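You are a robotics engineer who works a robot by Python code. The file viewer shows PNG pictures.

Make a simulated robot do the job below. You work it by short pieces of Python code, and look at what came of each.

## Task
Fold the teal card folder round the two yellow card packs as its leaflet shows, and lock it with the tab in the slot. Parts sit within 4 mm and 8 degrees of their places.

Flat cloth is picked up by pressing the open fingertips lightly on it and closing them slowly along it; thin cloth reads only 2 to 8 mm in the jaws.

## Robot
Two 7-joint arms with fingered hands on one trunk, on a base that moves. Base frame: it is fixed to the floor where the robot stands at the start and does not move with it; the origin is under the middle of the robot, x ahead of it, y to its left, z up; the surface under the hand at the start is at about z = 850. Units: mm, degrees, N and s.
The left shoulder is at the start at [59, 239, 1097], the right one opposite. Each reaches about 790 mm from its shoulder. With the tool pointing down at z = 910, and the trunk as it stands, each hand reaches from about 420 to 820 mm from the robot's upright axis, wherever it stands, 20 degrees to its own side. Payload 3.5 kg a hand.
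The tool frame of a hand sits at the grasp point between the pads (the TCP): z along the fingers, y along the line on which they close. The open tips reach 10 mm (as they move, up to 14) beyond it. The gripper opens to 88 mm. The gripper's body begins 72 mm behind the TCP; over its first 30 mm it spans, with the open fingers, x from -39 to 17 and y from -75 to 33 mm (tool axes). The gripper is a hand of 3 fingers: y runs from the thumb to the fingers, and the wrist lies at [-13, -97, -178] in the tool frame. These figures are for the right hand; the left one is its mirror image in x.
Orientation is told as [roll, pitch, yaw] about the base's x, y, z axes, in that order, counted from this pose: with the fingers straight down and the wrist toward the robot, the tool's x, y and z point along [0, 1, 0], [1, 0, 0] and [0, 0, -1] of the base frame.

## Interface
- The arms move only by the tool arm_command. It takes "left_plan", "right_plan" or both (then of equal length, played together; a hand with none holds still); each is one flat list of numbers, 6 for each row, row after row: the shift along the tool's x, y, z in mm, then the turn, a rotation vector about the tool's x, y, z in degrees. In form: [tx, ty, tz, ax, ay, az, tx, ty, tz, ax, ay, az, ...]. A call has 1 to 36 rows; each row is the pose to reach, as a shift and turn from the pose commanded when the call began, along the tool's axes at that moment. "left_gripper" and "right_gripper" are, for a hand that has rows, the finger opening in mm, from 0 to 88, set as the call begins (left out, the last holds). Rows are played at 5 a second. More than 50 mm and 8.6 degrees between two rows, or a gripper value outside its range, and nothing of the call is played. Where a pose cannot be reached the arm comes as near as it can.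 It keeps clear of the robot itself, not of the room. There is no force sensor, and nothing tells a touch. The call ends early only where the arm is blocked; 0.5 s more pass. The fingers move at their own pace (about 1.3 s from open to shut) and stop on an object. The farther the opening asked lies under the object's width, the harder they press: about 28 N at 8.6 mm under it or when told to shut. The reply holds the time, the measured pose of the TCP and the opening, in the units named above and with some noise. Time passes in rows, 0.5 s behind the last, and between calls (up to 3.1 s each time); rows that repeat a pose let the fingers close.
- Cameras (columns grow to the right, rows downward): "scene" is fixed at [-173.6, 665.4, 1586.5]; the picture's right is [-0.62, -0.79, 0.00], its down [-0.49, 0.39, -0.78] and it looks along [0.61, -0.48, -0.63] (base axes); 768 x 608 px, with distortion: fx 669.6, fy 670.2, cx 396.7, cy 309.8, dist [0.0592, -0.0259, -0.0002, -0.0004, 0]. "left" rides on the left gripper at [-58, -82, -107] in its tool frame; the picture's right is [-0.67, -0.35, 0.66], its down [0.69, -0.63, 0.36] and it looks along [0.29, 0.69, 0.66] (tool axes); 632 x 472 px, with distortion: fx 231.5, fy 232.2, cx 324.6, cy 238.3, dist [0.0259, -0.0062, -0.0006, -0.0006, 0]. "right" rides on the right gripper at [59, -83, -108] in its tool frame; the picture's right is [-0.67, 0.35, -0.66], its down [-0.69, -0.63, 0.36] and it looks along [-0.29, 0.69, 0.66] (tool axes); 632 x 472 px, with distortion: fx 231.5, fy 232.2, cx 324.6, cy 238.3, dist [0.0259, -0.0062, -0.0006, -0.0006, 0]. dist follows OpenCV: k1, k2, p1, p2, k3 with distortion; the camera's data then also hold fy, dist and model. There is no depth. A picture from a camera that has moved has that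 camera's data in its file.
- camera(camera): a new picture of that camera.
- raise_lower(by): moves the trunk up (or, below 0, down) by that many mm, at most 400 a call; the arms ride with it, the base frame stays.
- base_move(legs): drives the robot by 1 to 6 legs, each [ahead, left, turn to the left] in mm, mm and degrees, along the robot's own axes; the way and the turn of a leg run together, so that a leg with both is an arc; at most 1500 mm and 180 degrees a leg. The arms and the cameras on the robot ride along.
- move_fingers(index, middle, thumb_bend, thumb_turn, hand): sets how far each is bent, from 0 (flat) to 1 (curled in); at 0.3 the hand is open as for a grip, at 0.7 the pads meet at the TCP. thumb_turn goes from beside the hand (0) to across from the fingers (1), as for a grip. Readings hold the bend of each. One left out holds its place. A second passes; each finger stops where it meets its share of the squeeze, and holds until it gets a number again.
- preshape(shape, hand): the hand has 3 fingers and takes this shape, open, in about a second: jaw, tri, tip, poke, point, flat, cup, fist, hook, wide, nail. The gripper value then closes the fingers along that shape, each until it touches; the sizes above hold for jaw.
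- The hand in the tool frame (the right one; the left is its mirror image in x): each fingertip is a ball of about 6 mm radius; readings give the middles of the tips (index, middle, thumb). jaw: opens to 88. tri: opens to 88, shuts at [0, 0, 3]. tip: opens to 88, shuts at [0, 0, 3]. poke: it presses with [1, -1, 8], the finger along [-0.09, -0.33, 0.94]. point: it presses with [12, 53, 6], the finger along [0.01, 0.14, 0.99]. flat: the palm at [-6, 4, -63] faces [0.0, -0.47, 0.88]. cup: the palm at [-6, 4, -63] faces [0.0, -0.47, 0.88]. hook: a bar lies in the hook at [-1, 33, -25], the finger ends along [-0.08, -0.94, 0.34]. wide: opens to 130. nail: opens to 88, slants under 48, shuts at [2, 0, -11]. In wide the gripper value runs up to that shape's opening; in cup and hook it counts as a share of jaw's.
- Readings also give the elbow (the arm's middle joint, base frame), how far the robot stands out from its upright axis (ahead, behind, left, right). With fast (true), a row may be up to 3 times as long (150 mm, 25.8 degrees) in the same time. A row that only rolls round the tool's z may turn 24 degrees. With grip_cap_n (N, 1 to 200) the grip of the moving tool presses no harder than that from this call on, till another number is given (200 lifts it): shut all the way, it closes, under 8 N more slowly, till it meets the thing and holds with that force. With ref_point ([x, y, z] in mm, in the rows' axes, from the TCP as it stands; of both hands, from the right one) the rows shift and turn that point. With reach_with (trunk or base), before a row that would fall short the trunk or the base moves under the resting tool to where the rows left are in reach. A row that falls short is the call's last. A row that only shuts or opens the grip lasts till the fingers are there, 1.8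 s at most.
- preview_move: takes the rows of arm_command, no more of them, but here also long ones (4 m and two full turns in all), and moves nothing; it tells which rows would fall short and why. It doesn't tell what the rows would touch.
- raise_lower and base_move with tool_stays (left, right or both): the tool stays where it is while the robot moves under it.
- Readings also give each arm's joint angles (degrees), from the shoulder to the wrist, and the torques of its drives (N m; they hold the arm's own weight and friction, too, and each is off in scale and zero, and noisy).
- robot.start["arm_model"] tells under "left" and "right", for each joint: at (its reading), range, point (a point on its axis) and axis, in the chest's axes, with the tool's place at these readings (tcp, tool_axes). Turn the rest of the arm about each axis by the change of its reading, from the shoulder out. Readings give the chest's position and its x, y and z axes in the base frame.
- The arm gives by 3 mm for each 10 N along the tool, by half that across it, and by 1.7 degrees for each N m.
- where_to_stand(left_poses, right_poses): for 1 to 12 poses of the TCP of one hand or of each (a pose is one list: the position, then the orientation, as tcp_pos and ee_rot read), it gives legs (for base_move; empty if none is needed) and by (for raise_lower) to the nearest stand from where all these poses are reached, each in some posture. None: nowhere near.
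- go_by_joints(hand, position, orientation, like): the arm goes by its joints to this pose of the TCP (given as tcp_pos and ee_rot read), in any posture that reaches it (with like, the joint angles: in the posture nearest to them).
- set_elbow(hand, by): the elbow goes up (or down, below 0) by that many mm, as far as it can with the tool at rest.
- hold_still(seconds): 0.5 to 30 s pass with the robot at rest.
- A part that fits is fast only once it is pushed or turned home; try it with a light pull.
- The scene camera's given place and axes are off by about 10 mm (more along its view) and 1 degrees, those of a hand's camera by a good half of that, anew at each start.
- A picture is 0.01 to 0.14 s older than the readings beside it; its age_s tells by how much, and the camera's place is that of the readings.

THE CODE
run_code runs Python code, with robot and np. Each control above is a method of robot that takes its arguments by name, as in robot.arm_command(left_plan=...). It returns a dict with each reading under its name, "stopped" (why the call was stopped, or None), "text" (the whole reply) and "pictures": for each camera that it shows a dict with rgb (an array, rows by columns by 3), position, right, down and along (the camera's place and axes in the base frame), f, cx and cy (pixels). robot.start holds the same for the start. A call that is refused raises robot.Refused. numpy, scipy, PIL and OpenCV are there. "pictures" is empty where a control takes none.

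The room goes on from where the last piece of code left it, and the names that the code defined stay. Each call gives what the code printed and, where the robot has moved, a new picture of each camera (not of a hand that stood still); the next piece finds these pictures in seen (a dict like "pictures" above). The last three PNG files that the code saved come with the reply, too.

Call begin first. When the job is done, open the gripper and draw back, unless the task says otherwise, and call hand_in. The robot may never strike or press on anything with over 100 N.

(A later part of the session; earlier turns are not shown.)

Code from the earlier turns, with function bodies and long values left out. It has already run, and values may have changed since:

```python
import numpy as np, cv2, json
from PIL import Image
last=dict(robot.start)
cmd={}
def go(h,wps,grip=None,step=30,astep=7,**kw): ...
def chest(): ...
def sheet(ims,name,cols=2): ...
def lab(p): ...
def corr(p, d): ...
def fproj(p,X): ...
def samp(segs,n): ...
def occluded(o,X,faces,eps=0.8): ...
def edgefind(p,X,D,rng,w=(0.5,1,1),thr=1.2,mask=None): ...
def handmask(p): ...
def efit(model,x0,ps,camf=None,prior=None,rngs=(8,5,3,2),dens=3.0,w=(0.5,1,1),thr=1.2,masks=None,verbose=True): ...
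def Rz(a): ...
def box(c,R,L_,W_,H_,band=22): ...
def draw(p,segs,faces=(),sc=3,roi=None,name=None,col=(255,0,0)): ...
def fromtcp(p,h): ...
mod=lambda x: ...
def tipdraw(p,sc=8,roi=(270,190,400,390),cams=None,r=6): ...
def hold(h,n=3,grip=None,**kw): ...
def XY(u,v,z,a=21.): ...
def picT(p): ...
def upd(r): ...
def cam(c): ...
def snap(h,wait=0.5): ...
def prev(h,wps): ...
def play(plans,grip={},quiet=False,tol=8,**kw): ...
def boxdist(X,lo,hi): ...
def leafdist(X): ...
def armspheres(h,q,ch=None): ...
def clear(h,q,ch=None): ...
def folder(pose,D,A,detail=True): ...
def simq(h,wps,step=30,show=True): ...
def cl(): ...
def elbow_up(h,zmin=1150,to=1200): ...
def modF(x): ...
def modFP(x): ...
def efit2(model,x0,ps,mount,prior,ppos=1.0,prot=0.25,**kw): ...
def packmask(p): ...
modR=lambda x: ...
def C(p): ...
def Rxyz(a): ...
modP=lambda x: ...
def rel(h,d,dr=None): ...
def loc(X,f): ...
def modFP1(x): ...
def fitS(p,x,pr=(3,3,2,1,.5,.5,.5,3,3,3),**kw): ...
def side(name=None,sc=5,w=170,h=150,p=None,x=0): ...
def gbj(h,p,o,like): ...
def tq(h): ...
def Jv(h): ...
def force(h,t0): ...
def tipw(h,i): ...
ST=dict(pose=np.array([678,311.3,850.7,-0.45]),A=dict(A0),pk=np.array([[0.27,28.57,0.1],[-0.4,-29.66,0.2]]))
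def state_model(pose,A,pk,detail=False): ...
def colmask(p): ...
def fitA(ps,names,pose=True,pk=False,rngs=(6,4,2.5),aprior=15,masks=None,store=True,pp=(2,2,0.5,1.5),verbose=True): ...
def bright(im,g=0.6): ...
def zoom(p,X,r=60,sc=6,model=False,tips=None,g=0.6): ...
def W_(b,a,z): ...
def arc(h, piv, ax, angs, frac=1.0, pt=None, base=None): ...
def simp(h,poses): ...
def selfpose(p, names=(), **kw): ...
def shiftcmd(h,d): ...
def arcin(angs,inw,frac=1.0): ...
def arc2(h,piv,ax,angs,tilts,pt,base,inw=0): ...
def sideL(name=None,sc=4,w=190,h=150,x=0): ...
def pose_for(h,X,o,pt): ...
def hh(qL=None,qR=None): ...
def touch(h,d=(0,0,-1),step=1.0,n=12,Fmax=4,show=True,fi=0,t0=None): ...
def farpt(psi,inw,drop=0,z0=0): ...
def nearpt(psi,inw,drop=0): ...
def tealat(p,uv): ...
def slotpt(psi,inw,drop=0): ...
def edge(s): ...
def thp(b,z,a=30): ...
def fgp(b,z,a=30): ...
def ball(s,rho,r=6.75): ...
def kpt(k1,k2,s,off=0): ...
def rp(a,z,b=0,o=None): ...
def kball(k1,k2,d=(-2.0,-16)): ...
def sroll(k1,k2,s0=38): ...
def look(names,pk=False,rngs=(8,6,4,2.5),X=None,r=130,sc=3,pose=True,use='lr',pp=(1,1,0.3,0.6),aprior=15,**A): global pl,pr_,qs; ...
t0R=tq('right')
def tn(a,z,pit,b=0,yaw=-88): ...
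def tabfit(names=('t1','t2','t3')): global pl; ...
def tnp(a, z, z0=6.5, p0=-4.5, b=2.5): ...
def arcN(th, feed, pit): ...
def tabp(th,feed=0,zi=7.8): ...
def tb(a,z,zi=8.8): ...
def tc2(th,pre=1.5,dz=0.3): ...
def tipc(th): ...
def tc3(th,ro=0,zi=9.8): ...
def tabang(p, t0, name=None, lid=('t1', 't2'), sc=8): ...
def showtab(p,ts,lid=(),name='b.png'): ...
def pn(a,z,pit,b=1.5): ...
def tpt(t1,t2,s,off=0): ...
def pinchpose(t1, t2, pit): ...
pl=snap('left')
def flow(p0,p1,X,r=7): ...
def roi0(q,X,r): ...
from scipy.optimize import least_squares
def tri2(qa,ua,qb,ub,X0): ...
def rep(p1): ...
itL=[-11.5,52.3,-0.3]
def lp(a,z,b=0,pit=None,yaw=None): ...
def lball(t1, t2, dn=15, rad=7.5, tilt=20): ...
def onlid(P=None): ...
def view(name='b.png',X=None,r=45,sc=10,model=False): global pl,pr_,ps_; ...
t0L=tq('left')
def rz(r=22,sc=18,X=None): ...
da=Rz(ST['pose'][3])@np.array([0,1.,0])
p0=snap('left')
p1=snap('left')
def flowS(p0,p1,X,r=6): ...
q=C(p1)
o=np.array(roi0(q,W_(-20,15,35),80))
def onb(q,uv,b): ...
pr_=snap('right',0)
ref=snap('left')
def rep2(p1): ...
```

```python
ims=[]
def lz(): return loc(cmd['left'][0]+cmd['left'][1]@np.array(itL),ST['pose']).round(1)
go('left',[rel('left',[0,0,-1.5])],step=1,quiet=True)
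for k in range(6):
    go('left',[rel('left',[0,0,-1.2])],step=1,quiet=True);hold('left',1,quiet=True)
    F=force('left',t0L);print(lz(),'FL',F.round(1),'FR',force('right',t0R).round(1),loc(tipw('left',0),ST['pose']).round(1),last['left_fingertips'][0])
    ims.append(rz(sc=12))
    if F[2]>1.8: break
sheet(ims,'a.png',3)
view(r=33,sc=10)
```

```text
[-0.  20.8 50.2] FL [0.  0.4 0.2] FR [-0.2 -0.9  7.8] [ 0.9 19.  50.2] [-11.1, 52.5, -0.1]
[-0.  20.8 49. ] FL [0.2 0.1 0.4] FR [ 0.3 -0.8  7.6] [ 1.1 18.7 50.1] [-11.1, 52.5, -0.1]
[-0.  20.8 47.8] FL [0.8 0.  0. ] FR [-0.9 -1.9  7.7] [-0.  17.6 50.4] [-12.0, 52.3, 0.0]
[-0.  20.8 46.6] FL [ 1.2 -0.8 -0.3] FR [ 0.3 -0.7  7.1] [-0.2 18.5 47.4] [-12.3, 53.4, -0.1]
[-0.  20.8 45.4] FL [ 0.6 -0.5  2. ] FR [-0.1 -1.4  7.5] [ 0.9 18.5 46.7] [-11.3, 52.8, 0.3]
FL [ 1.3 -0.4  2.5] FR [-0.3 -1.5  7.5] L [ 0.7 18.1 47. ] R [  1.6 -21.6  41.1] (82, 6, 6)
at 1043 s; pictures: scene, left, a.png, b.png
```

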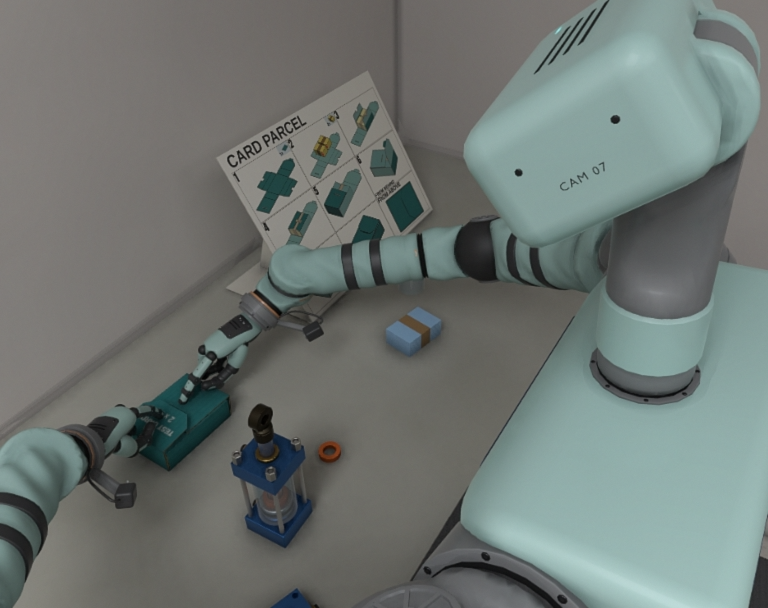

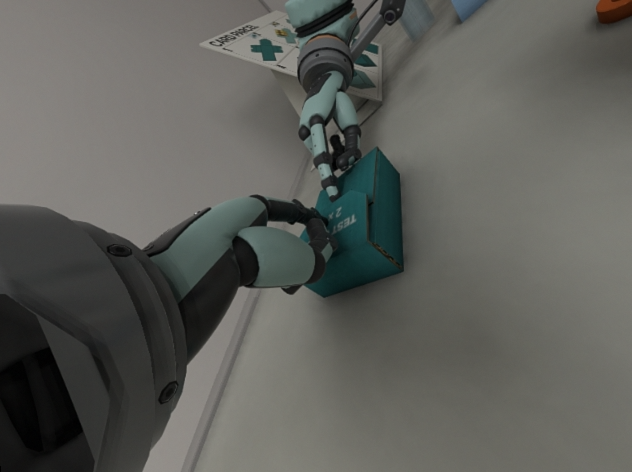

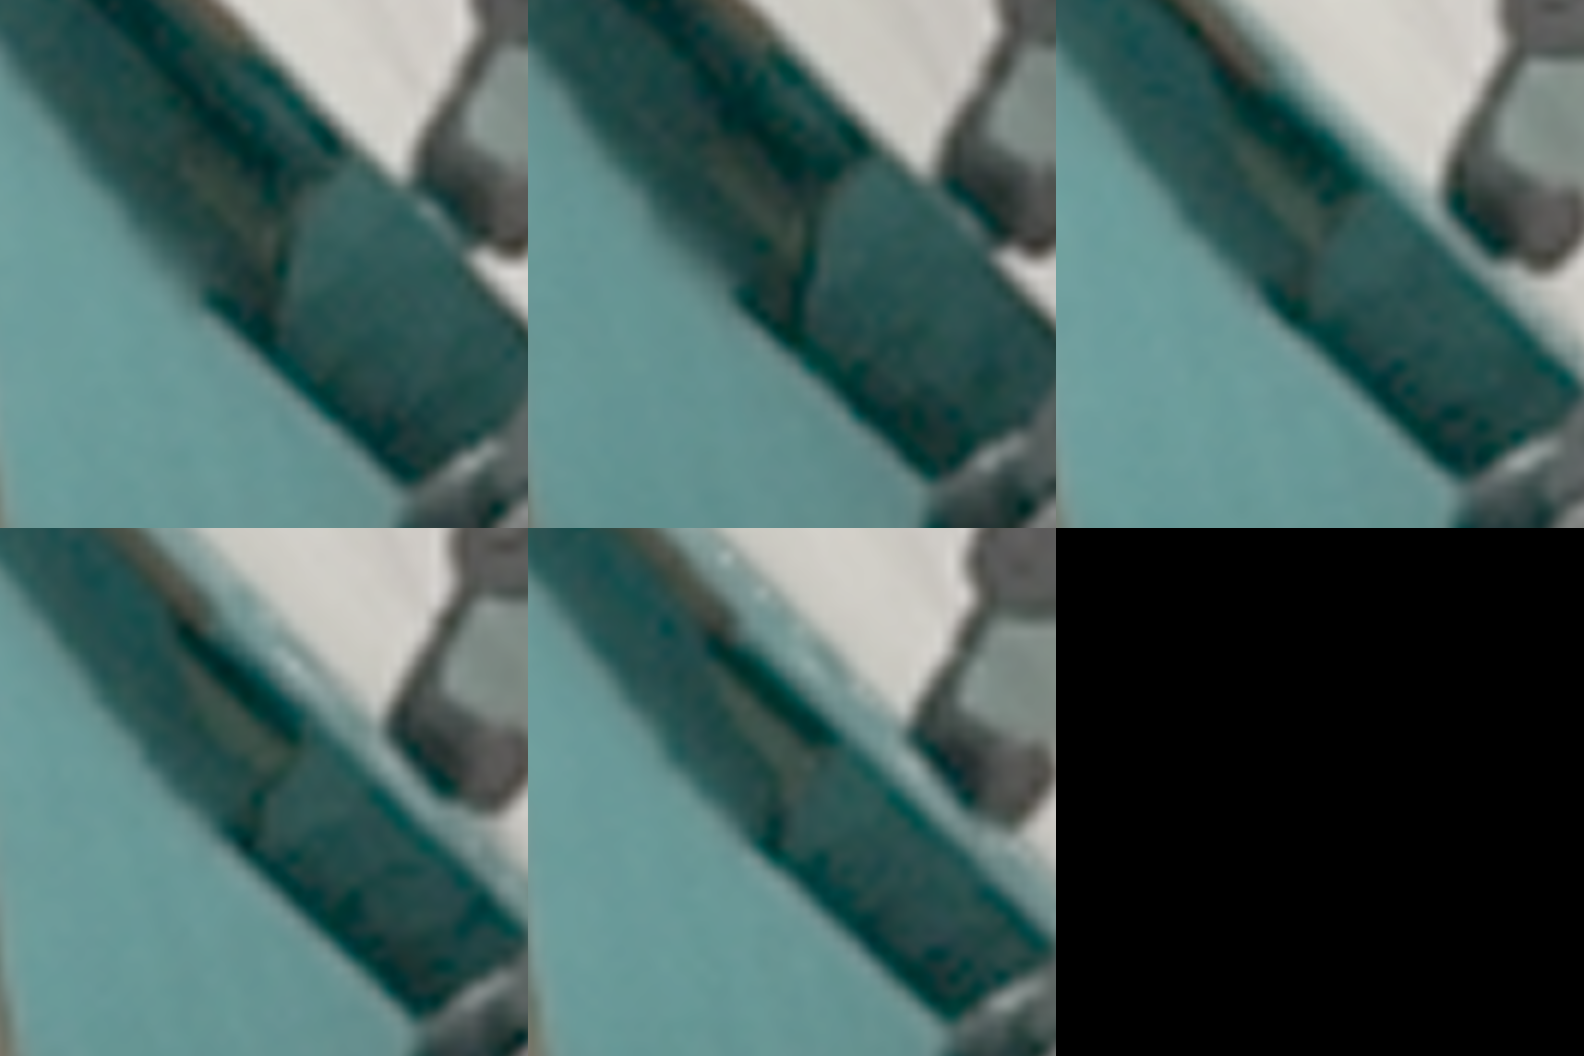

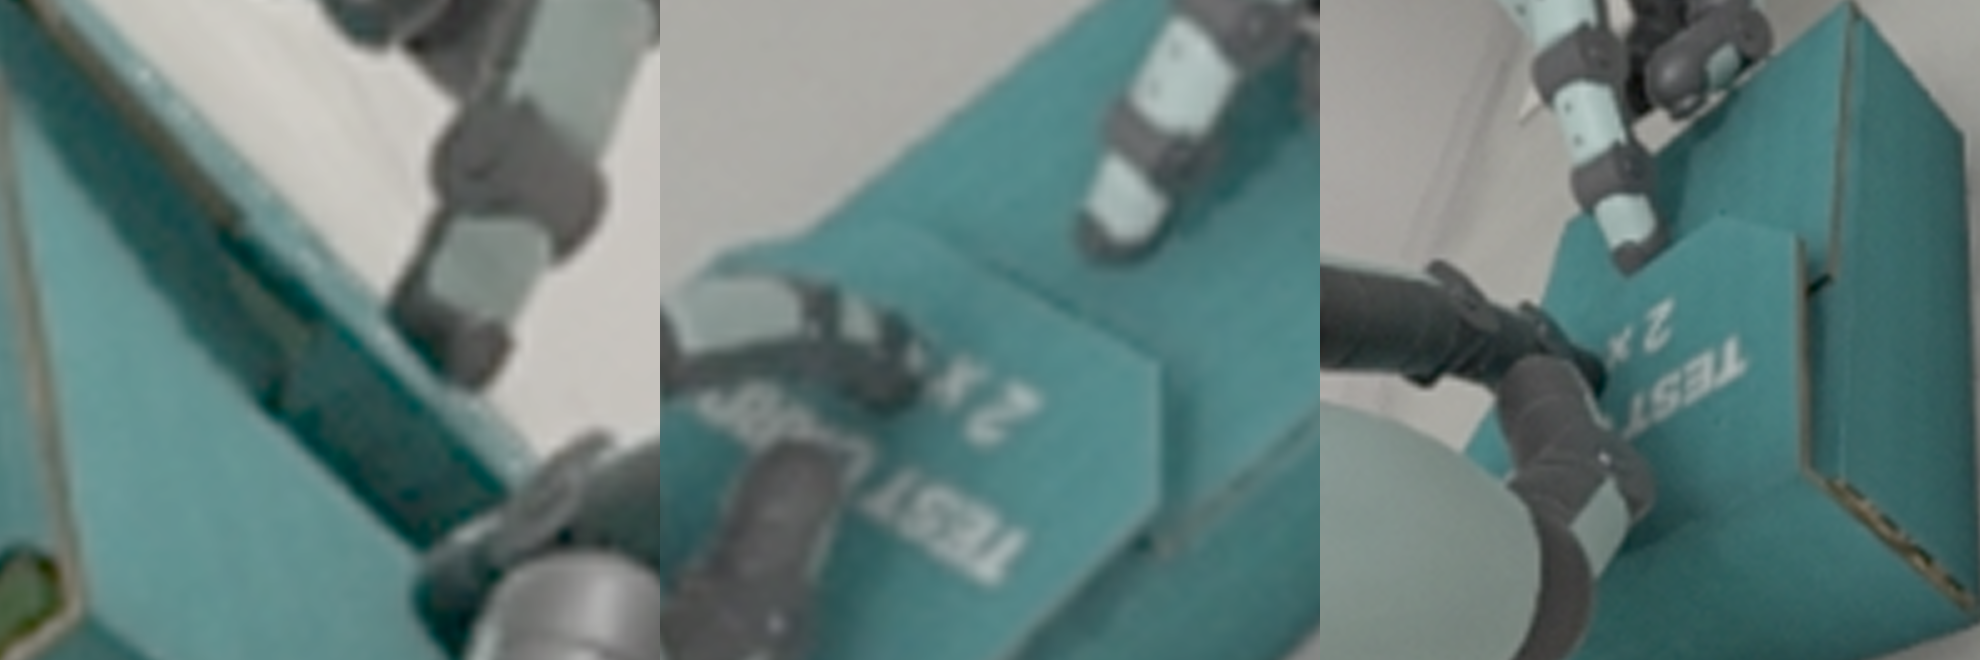

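```python
go('left',[rel('left',[0,0,2.3])],step=0.7,quiet=True)
ref=snap('left');ims=[rz(sc=12)]
for d in ([1.2,1.5],[1.2,1.5],[1.2,1.0],[1.2,0],[0.6,-1.5],[0.3,-1.5]):
    go('right',[rel('right',da*d[0]+[0,0,d[1]])],step=0.7,quiet=True);hold('right',1,quiet=True)
    print('F',force('right',t0R).round(1),'FL',force('left',t0L).round(1),end=' ')
    m=rep2(snap('left'));ims.append(rz(sc=12))
    if m>3.8: break
sheet(ims,'a.png',4)
view(r=33,sc=10)
```

```text
F [-0.1 -1.8  7.2] FL [ 0.8 -0.9 -0.5] wall top [-0.3  1. ] free corner [0.  0.2] base [-0.  -0.1] lid [ 0.3 -1. ]
F [ 0.5 -1.   4.8] FL [0.4 0.2 0.6] wall top [-0.   0.5] free corner [0.1 0.6] base [0.  0.3] lid [ 0.3 -0.7]
F [-0.9 -2.3  3.9] FL [ 1.  -1.  -0.5] wall top [-0.2  1.5] free corner [-0.1  1.7] base [-0.2  0.2] lid [ 0.1 -0.5]
F [-0.2 -1.8  3. ] FL [ 0.5 -0.3  0.2] wall top [-0.2  2.2] free corner [-0.3  3. ] base [-0.3  0.4] lid [ 0.2 -0.7]
F [ 0.6 -2.1  4. ] FL [ 1.2 -0.4 -0.1] wall top [-0.4  3. ] free corner [-0.4  4.2] base [-0.3  0.3] lid [-0.2 -0.3]
FL [-0.1  0.6  0.1] FR [-0.5 -1.8  5.7] L [ 2.9 19.1 47.6] R [  0.5 -15.6  38.2] (77, 6, 6)
at 1056 s; pictures: scene, right, left, b.png
```

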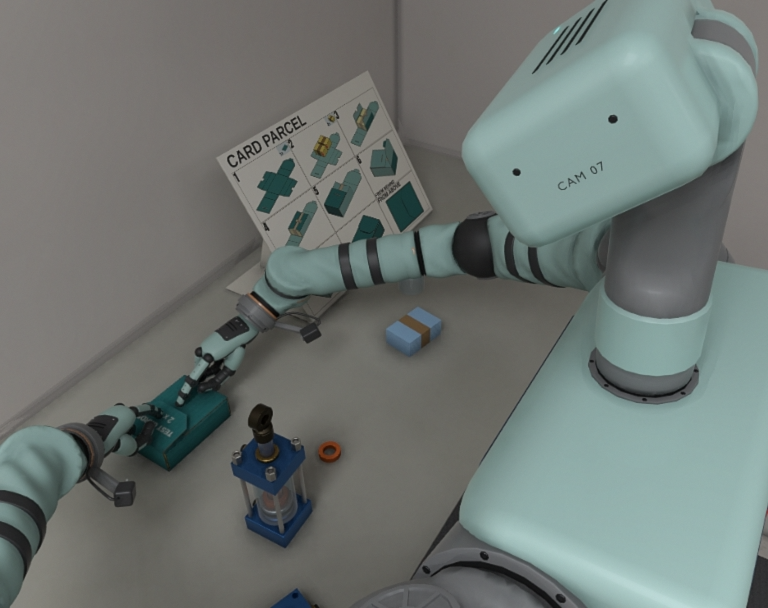

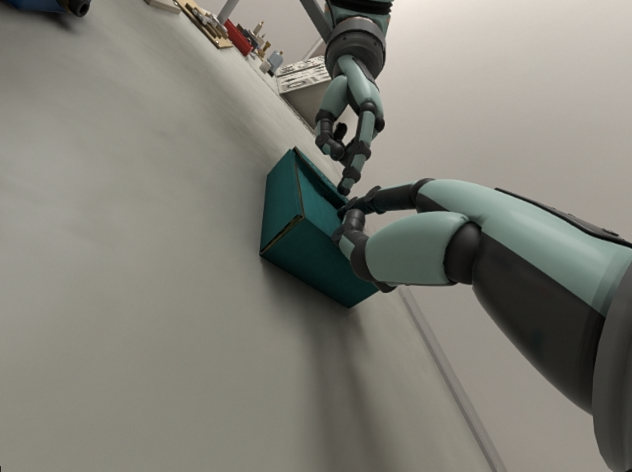

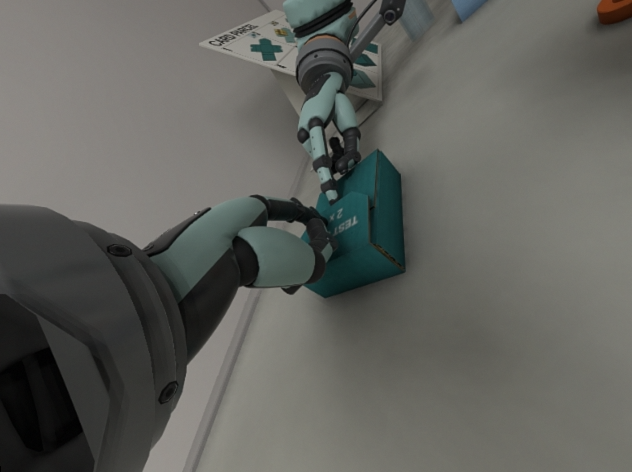

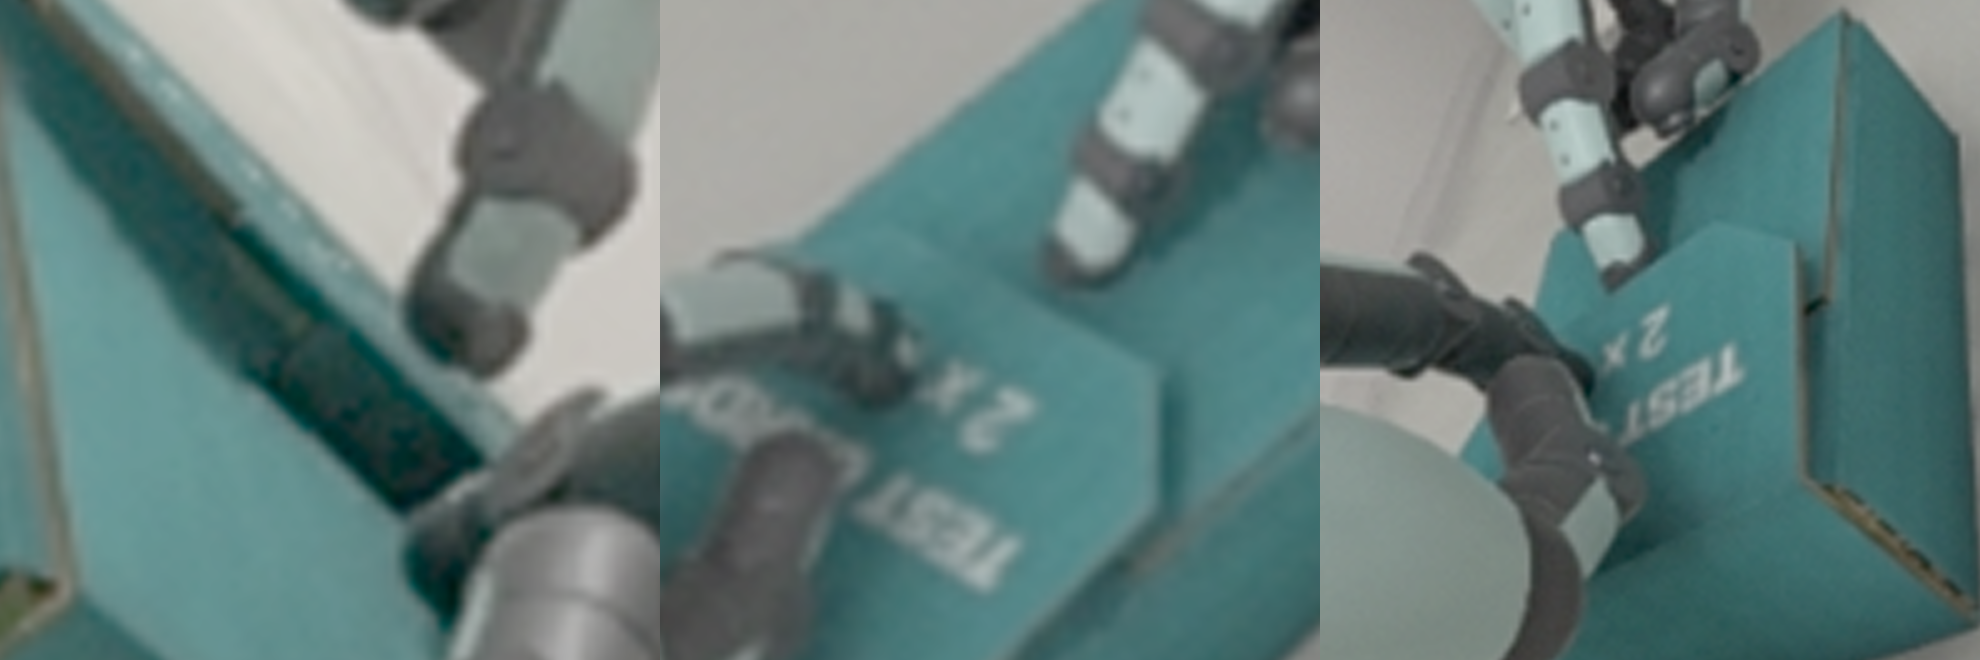

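```python
ims=[]
for k in range(8):
    go('left',[rel('left',[0,0,-1.2])],step=1,quiet=True);hold('left',1,quiet=True)
    F=force('left',t0L);print(lz(),'FL',F.round(1),'FR',force('right',t0R).round(1),loc(tipw('left',0),ST['pose']).round(1),last['left_fingertips'][0])
    ims.append(rz(sc=10))
    if F[2]>3.0: break
sheet(ims,'a.png',4)
view(r=33,sc=10)
```

```text
[-0.  20.8 46.5] FL [ 0.5 -0.1 -0.1] FR [ 0.5 -1.2  5.1] [ 1.1 17.7 47.5] [-12.1, 53.5, 0.3]
[-0.  20.8 45.3] FL [ 0.4 -1.1 -0.1] FR [ 0.6 -1.1  5. ] [ 3.8 19.6 46.6] [-10.6, 53.5, 0.0]
[-0.  20.8 44.1] FL [ 0.7 -0.9  0.6] FR [ 0.  -0.7  4.8] [ 1.1 19.3 44.1] [-12.0, 52.5, -0.2]
[-0.  20.8 42.9] FL [ 0.5 -0.3  1.7] FR [ 0.2 -0.4  4.6] [ 1.6 18.1 42.9] [-11.5, 53.4, -0.3]
[-0.  20.8 41.7] FL [ 0.3 -0.4  3.3] FR [-0.3 -2.   5.5] [ 1.5 17.9 42.4] [-11.5, 53.4, -0.3]
FL [ 0.6 -0.3  2.9] FR [-0.5 -1.6  4.7] L [ 1.5 17.9 42.4] R [  1.3 -15.8  39.1] (76, 6, 6)
at 1063 s; pictures: scene, left, a.png, b.png
```

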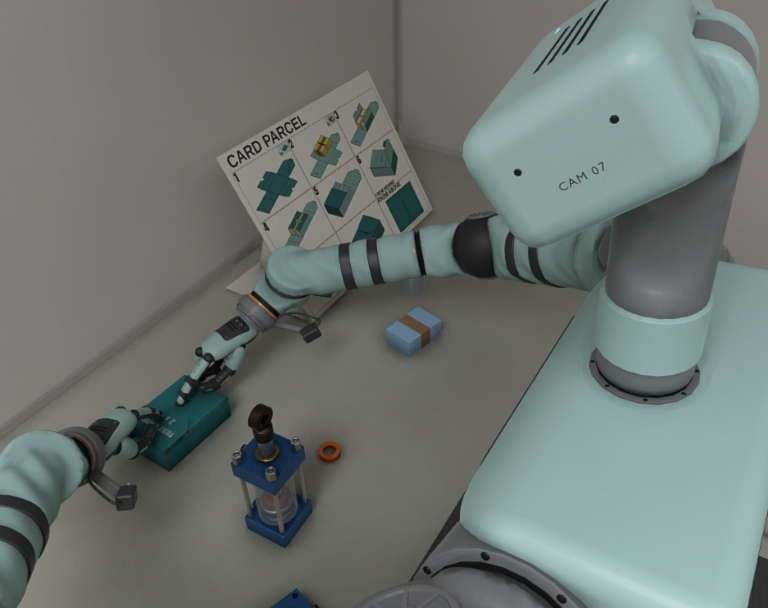

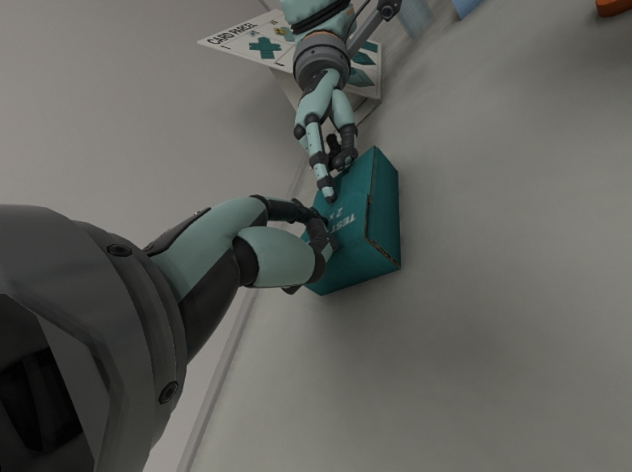

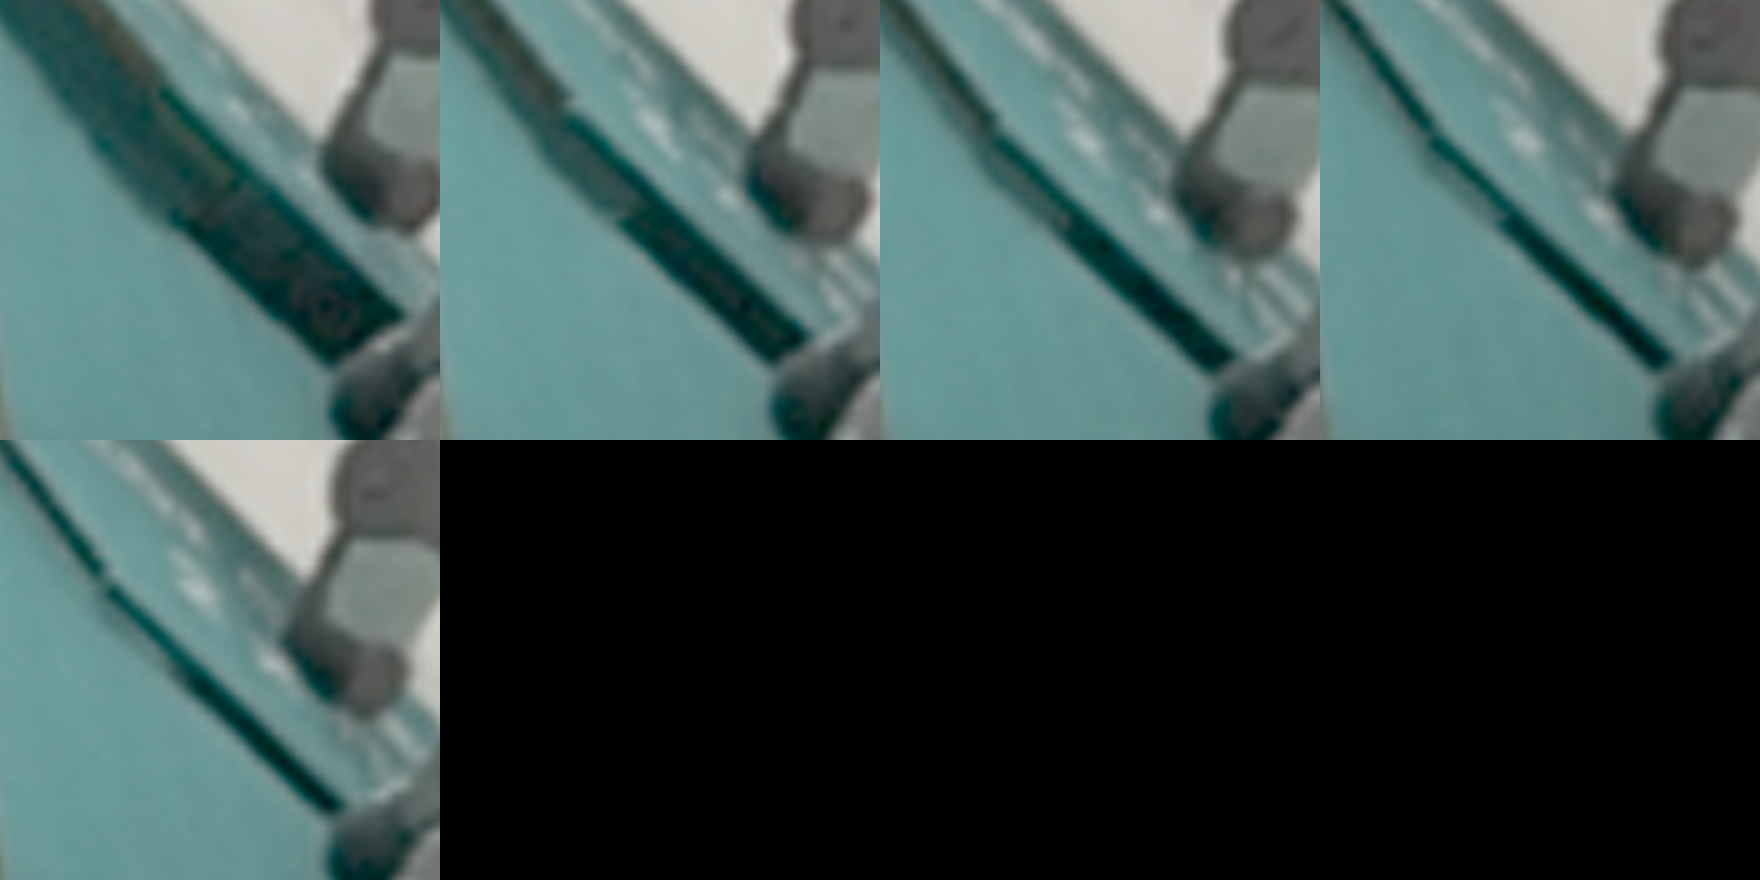

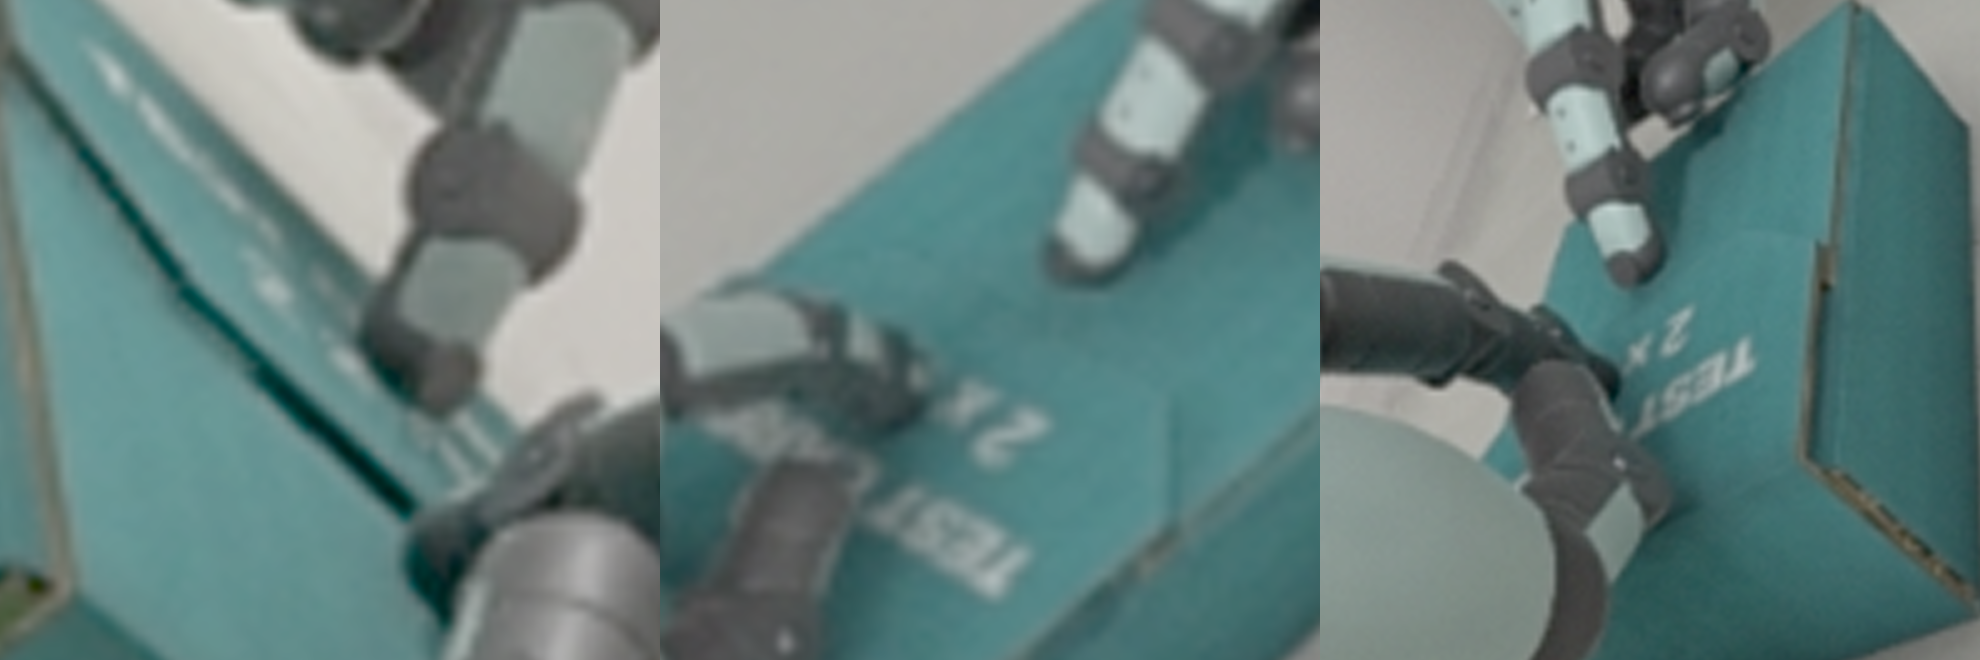

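```python
go('left',[rel('left',[0,0,-2.5])],step=1,quiet=True);hold('left',1,quiet=True)
print('FL',force('left',t0L).round(1),'FR',force('right',t0R).round(1))
upd(robot.hold_still(seconds=25))
print('FL',force('left',t0L).round(1),'FR',force('right',t0R).round(1))
ref=snap('left')
go('right',[rel('right',np.array([0,0,3.0])-da*1.0)],step=0.7,quiet=True)
go('right',[rel('right',np.array([0,0,12.0])-da*3.0)],step=1.5,quiet=True)
rep2(snap('left'))
view(r=33,sc=10)
```

```text
FL [ 0.  -0.7  5.3] FR [-0.1 -1.2  5.1]
FL [ 0.8 -0.8  6.6] FR [-0.1 -1.3  5. ]
wall top [-0.1  1. ] free corner [-0.2 -0.5] base [-0.6  0.3] lid [  9.8 -14.8]
FL [ 0.5 -0.9  6.1] FR [-0.5 -1.2  0.7] L [ 1.1 19.3 41.7] R [ -0.3 -21.   52.5] (81, 6, 6)
at 1095 s; pictures: scene, right, b.png
```

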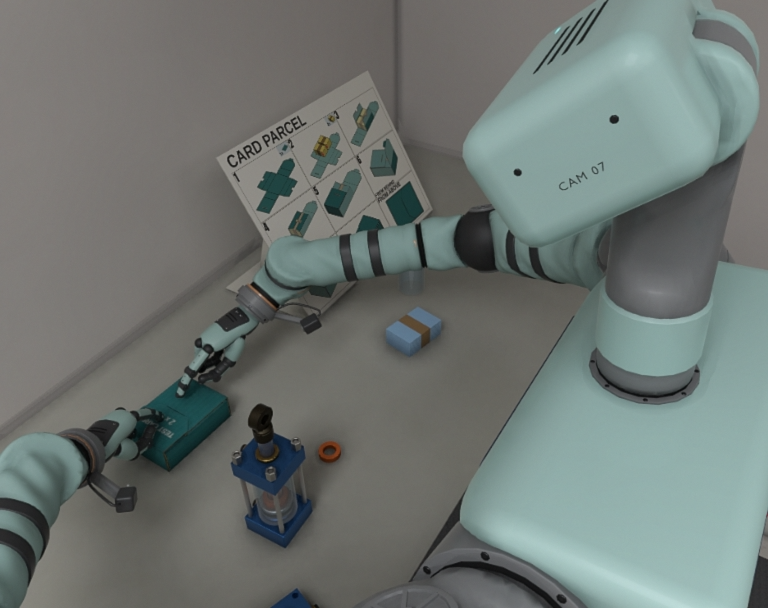

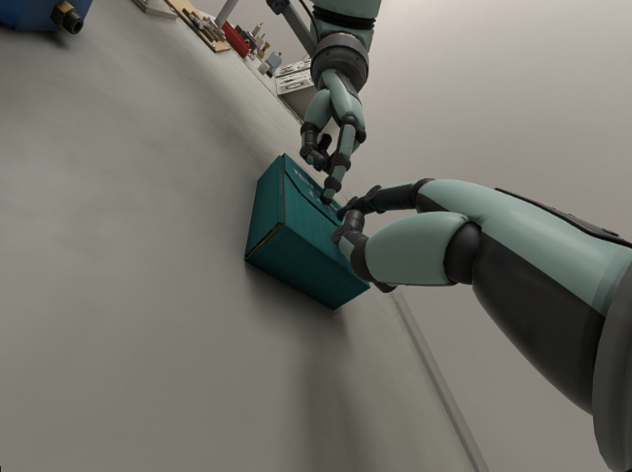

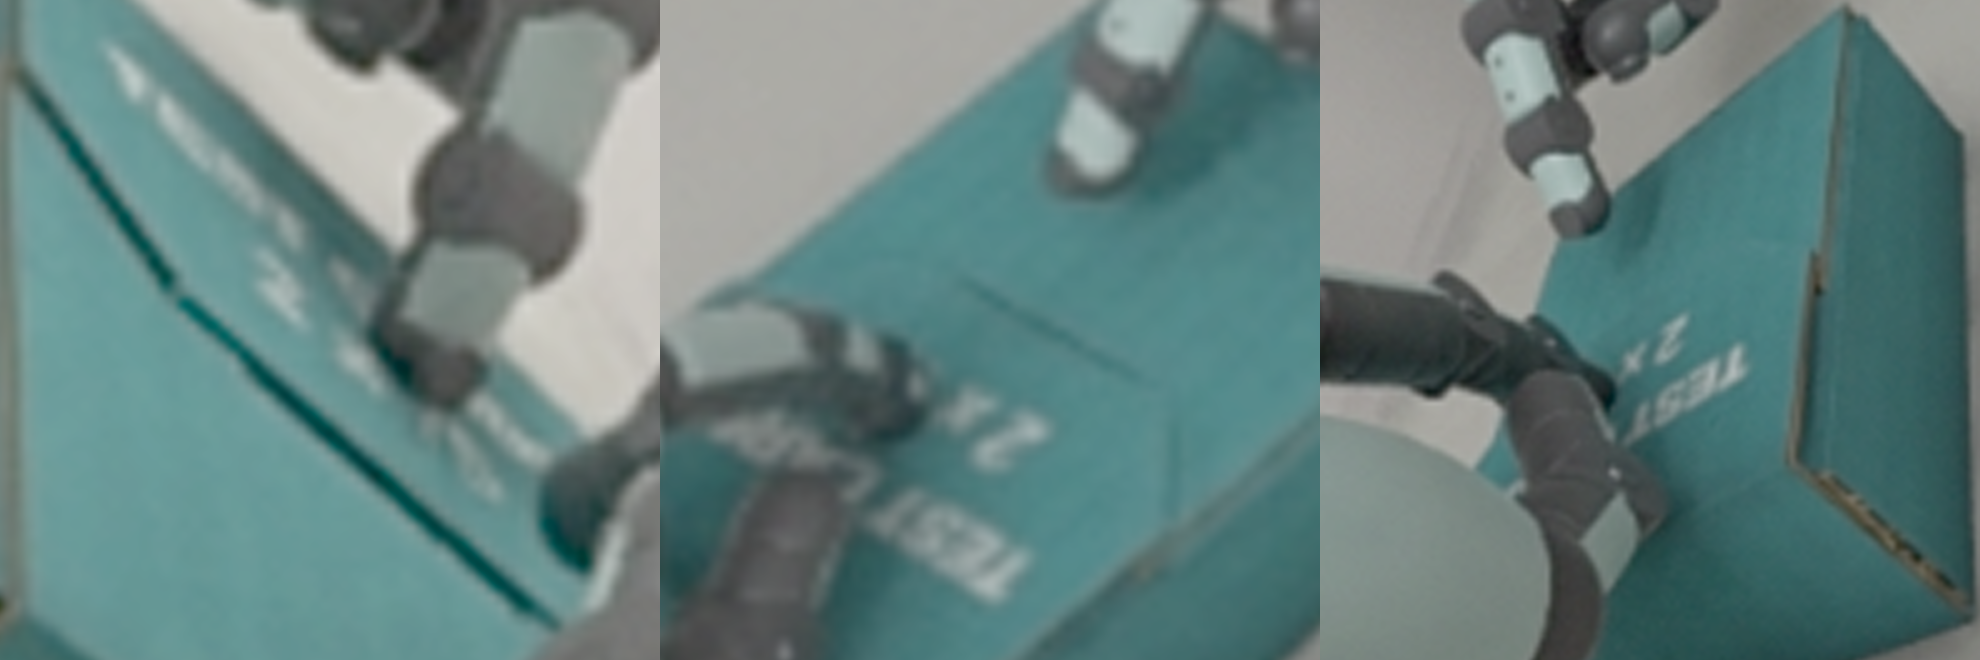

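```python
ims=[rz(r=45,sc=5,X=W_(-25,5,38))]
for d in (3,2,2,2,3):
    go('left',[rel('left',[0,0,d])],step=0.7,quiet=True);hold('left',2,quiet=True)
    print(lz(),force('left',t0L).round(1))
    ims.append(rz(r=45,sc=5,X=W_(-25,5,38)))
sheet(ims,'a.png',3)
view(r=33,sc=10)
```

```text
[-0.  20.8 42.2] [ 1.  -1.4  2.5]
[-0.  20.8 44.2] [-0.6 -0.1  2.2]
[-0.  20.8 46.2] [ 0.2  0.3 -0.4]
[-0.  20.8 48.2] [ 0.7 -0.6 -1.1]
[-0.  20.8 51.2] [ 0.5 -0.8 -1.1]
FL [ 0.3  0.2 -0.5] FR [-0.4 -1.2  0.7] L [ 1.4 19.1 53.2] R [ -0.1 -20.9  52.7] (80, 6, 6)
at 1104 s; pictures: scene, left, a.png, b.png
```

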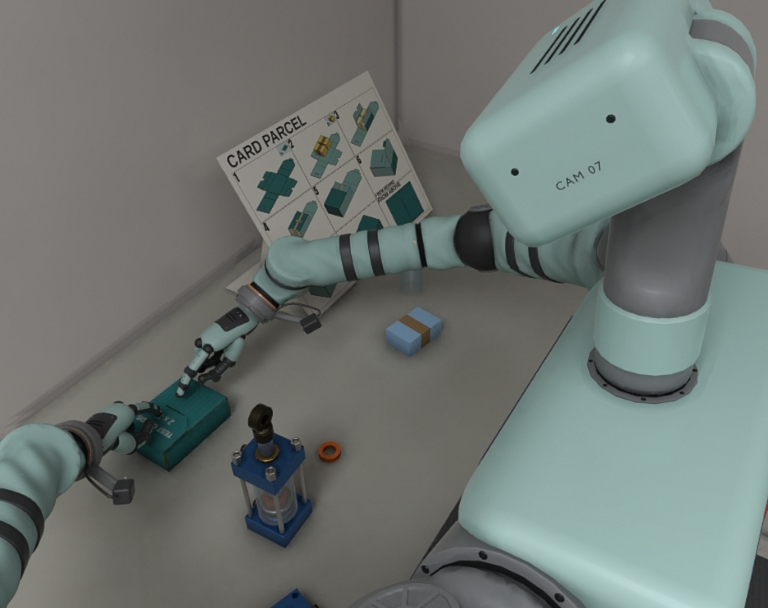

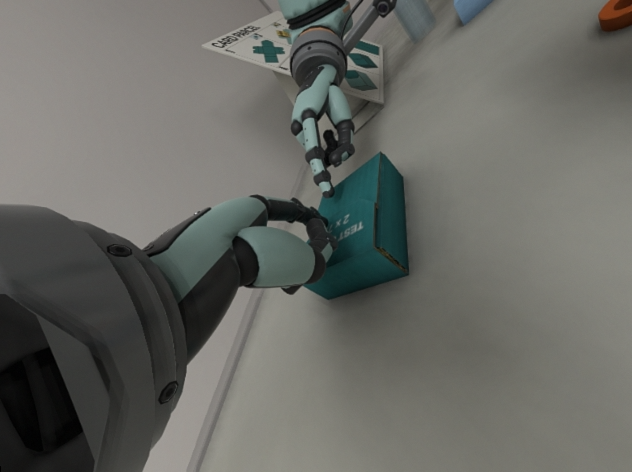

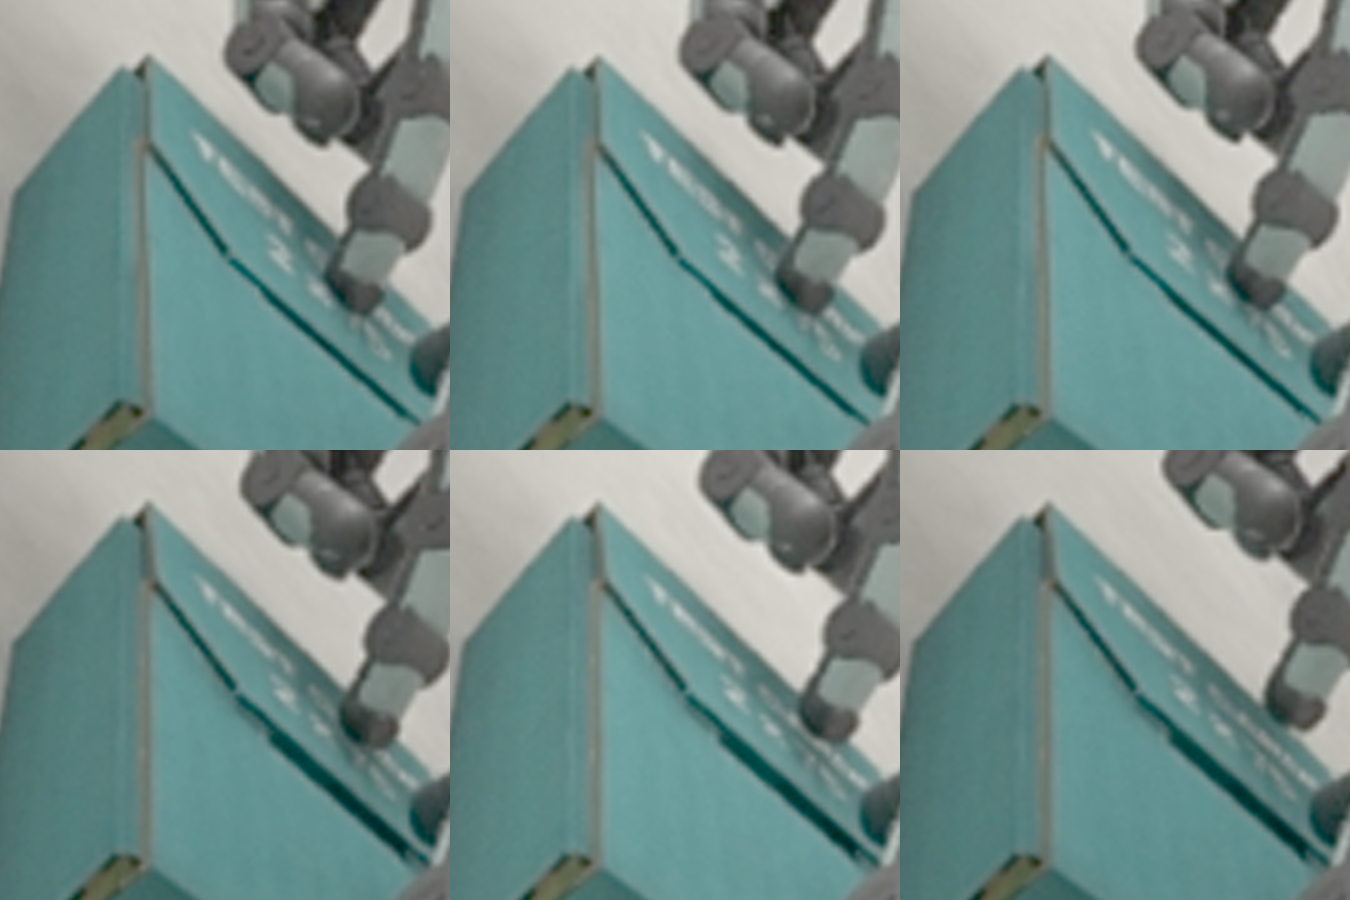

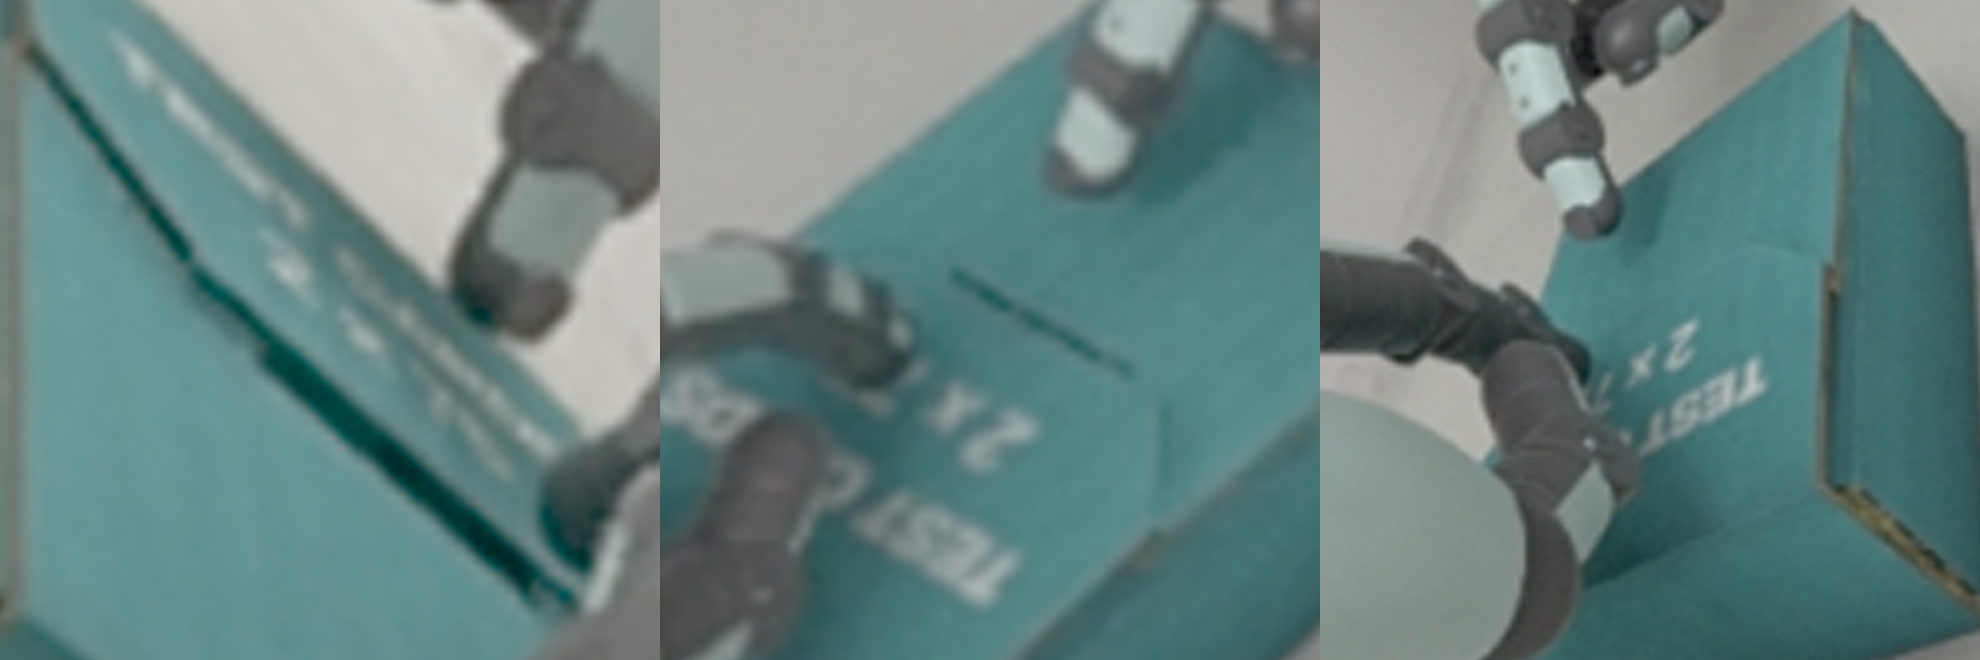

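```python
go('left',[lp(30,75),lp(60,95,pit=-8,yaw=-70)],step=10,quiet=True)
go('right',[rel('right',np.array([0,0,25.0])-da*15.0)],step=10,quiet=True);cl()
pa=snap('right',0)
upd(robot.hold_still(seconds=20))
look(['k1','k2','t1','t2','n1'],pk=False,X=W_(0,0,20),r=90,sc=5,k1=90,k2=90,t1=91,t2=89,t3=90,n1=87,n2=93,f1=88,f2=92,aprior=3,pose=True)
print('creep',flowS(pa,pr_,W_(-25.5,-1,39),5),flowS(pa,pr_,W_(-42,-58,35),5),flowS(pa,pr_,W_(-42,-58,0),5))
sheet([zoom(pl,W_(0,0,20),r=90,sc=5),zoom(pr_,W_(0,0,20),r=90,sc=5)],'a.png',2)
```

```text
clear {'left': ('rods', 108), 'right': ('leaf', 64)}
n [94, 117] med|r| 0.165 inl 0.9
pose [681.1 296.3 851.   -1.1] {'k1': 88.1, 'k2': 90.4, 't1': 90.8, 't2': 87.6, 'n1': 85.5} pk  dv [[0.4, -0.1, 0.1], [-0.9, -0.1, 0.3]]
creep [0.3 0.9] [0.1 0.5] [0.1 0.4]
at 1128 s; pictures: scene, right, left, b.png, a.png
```

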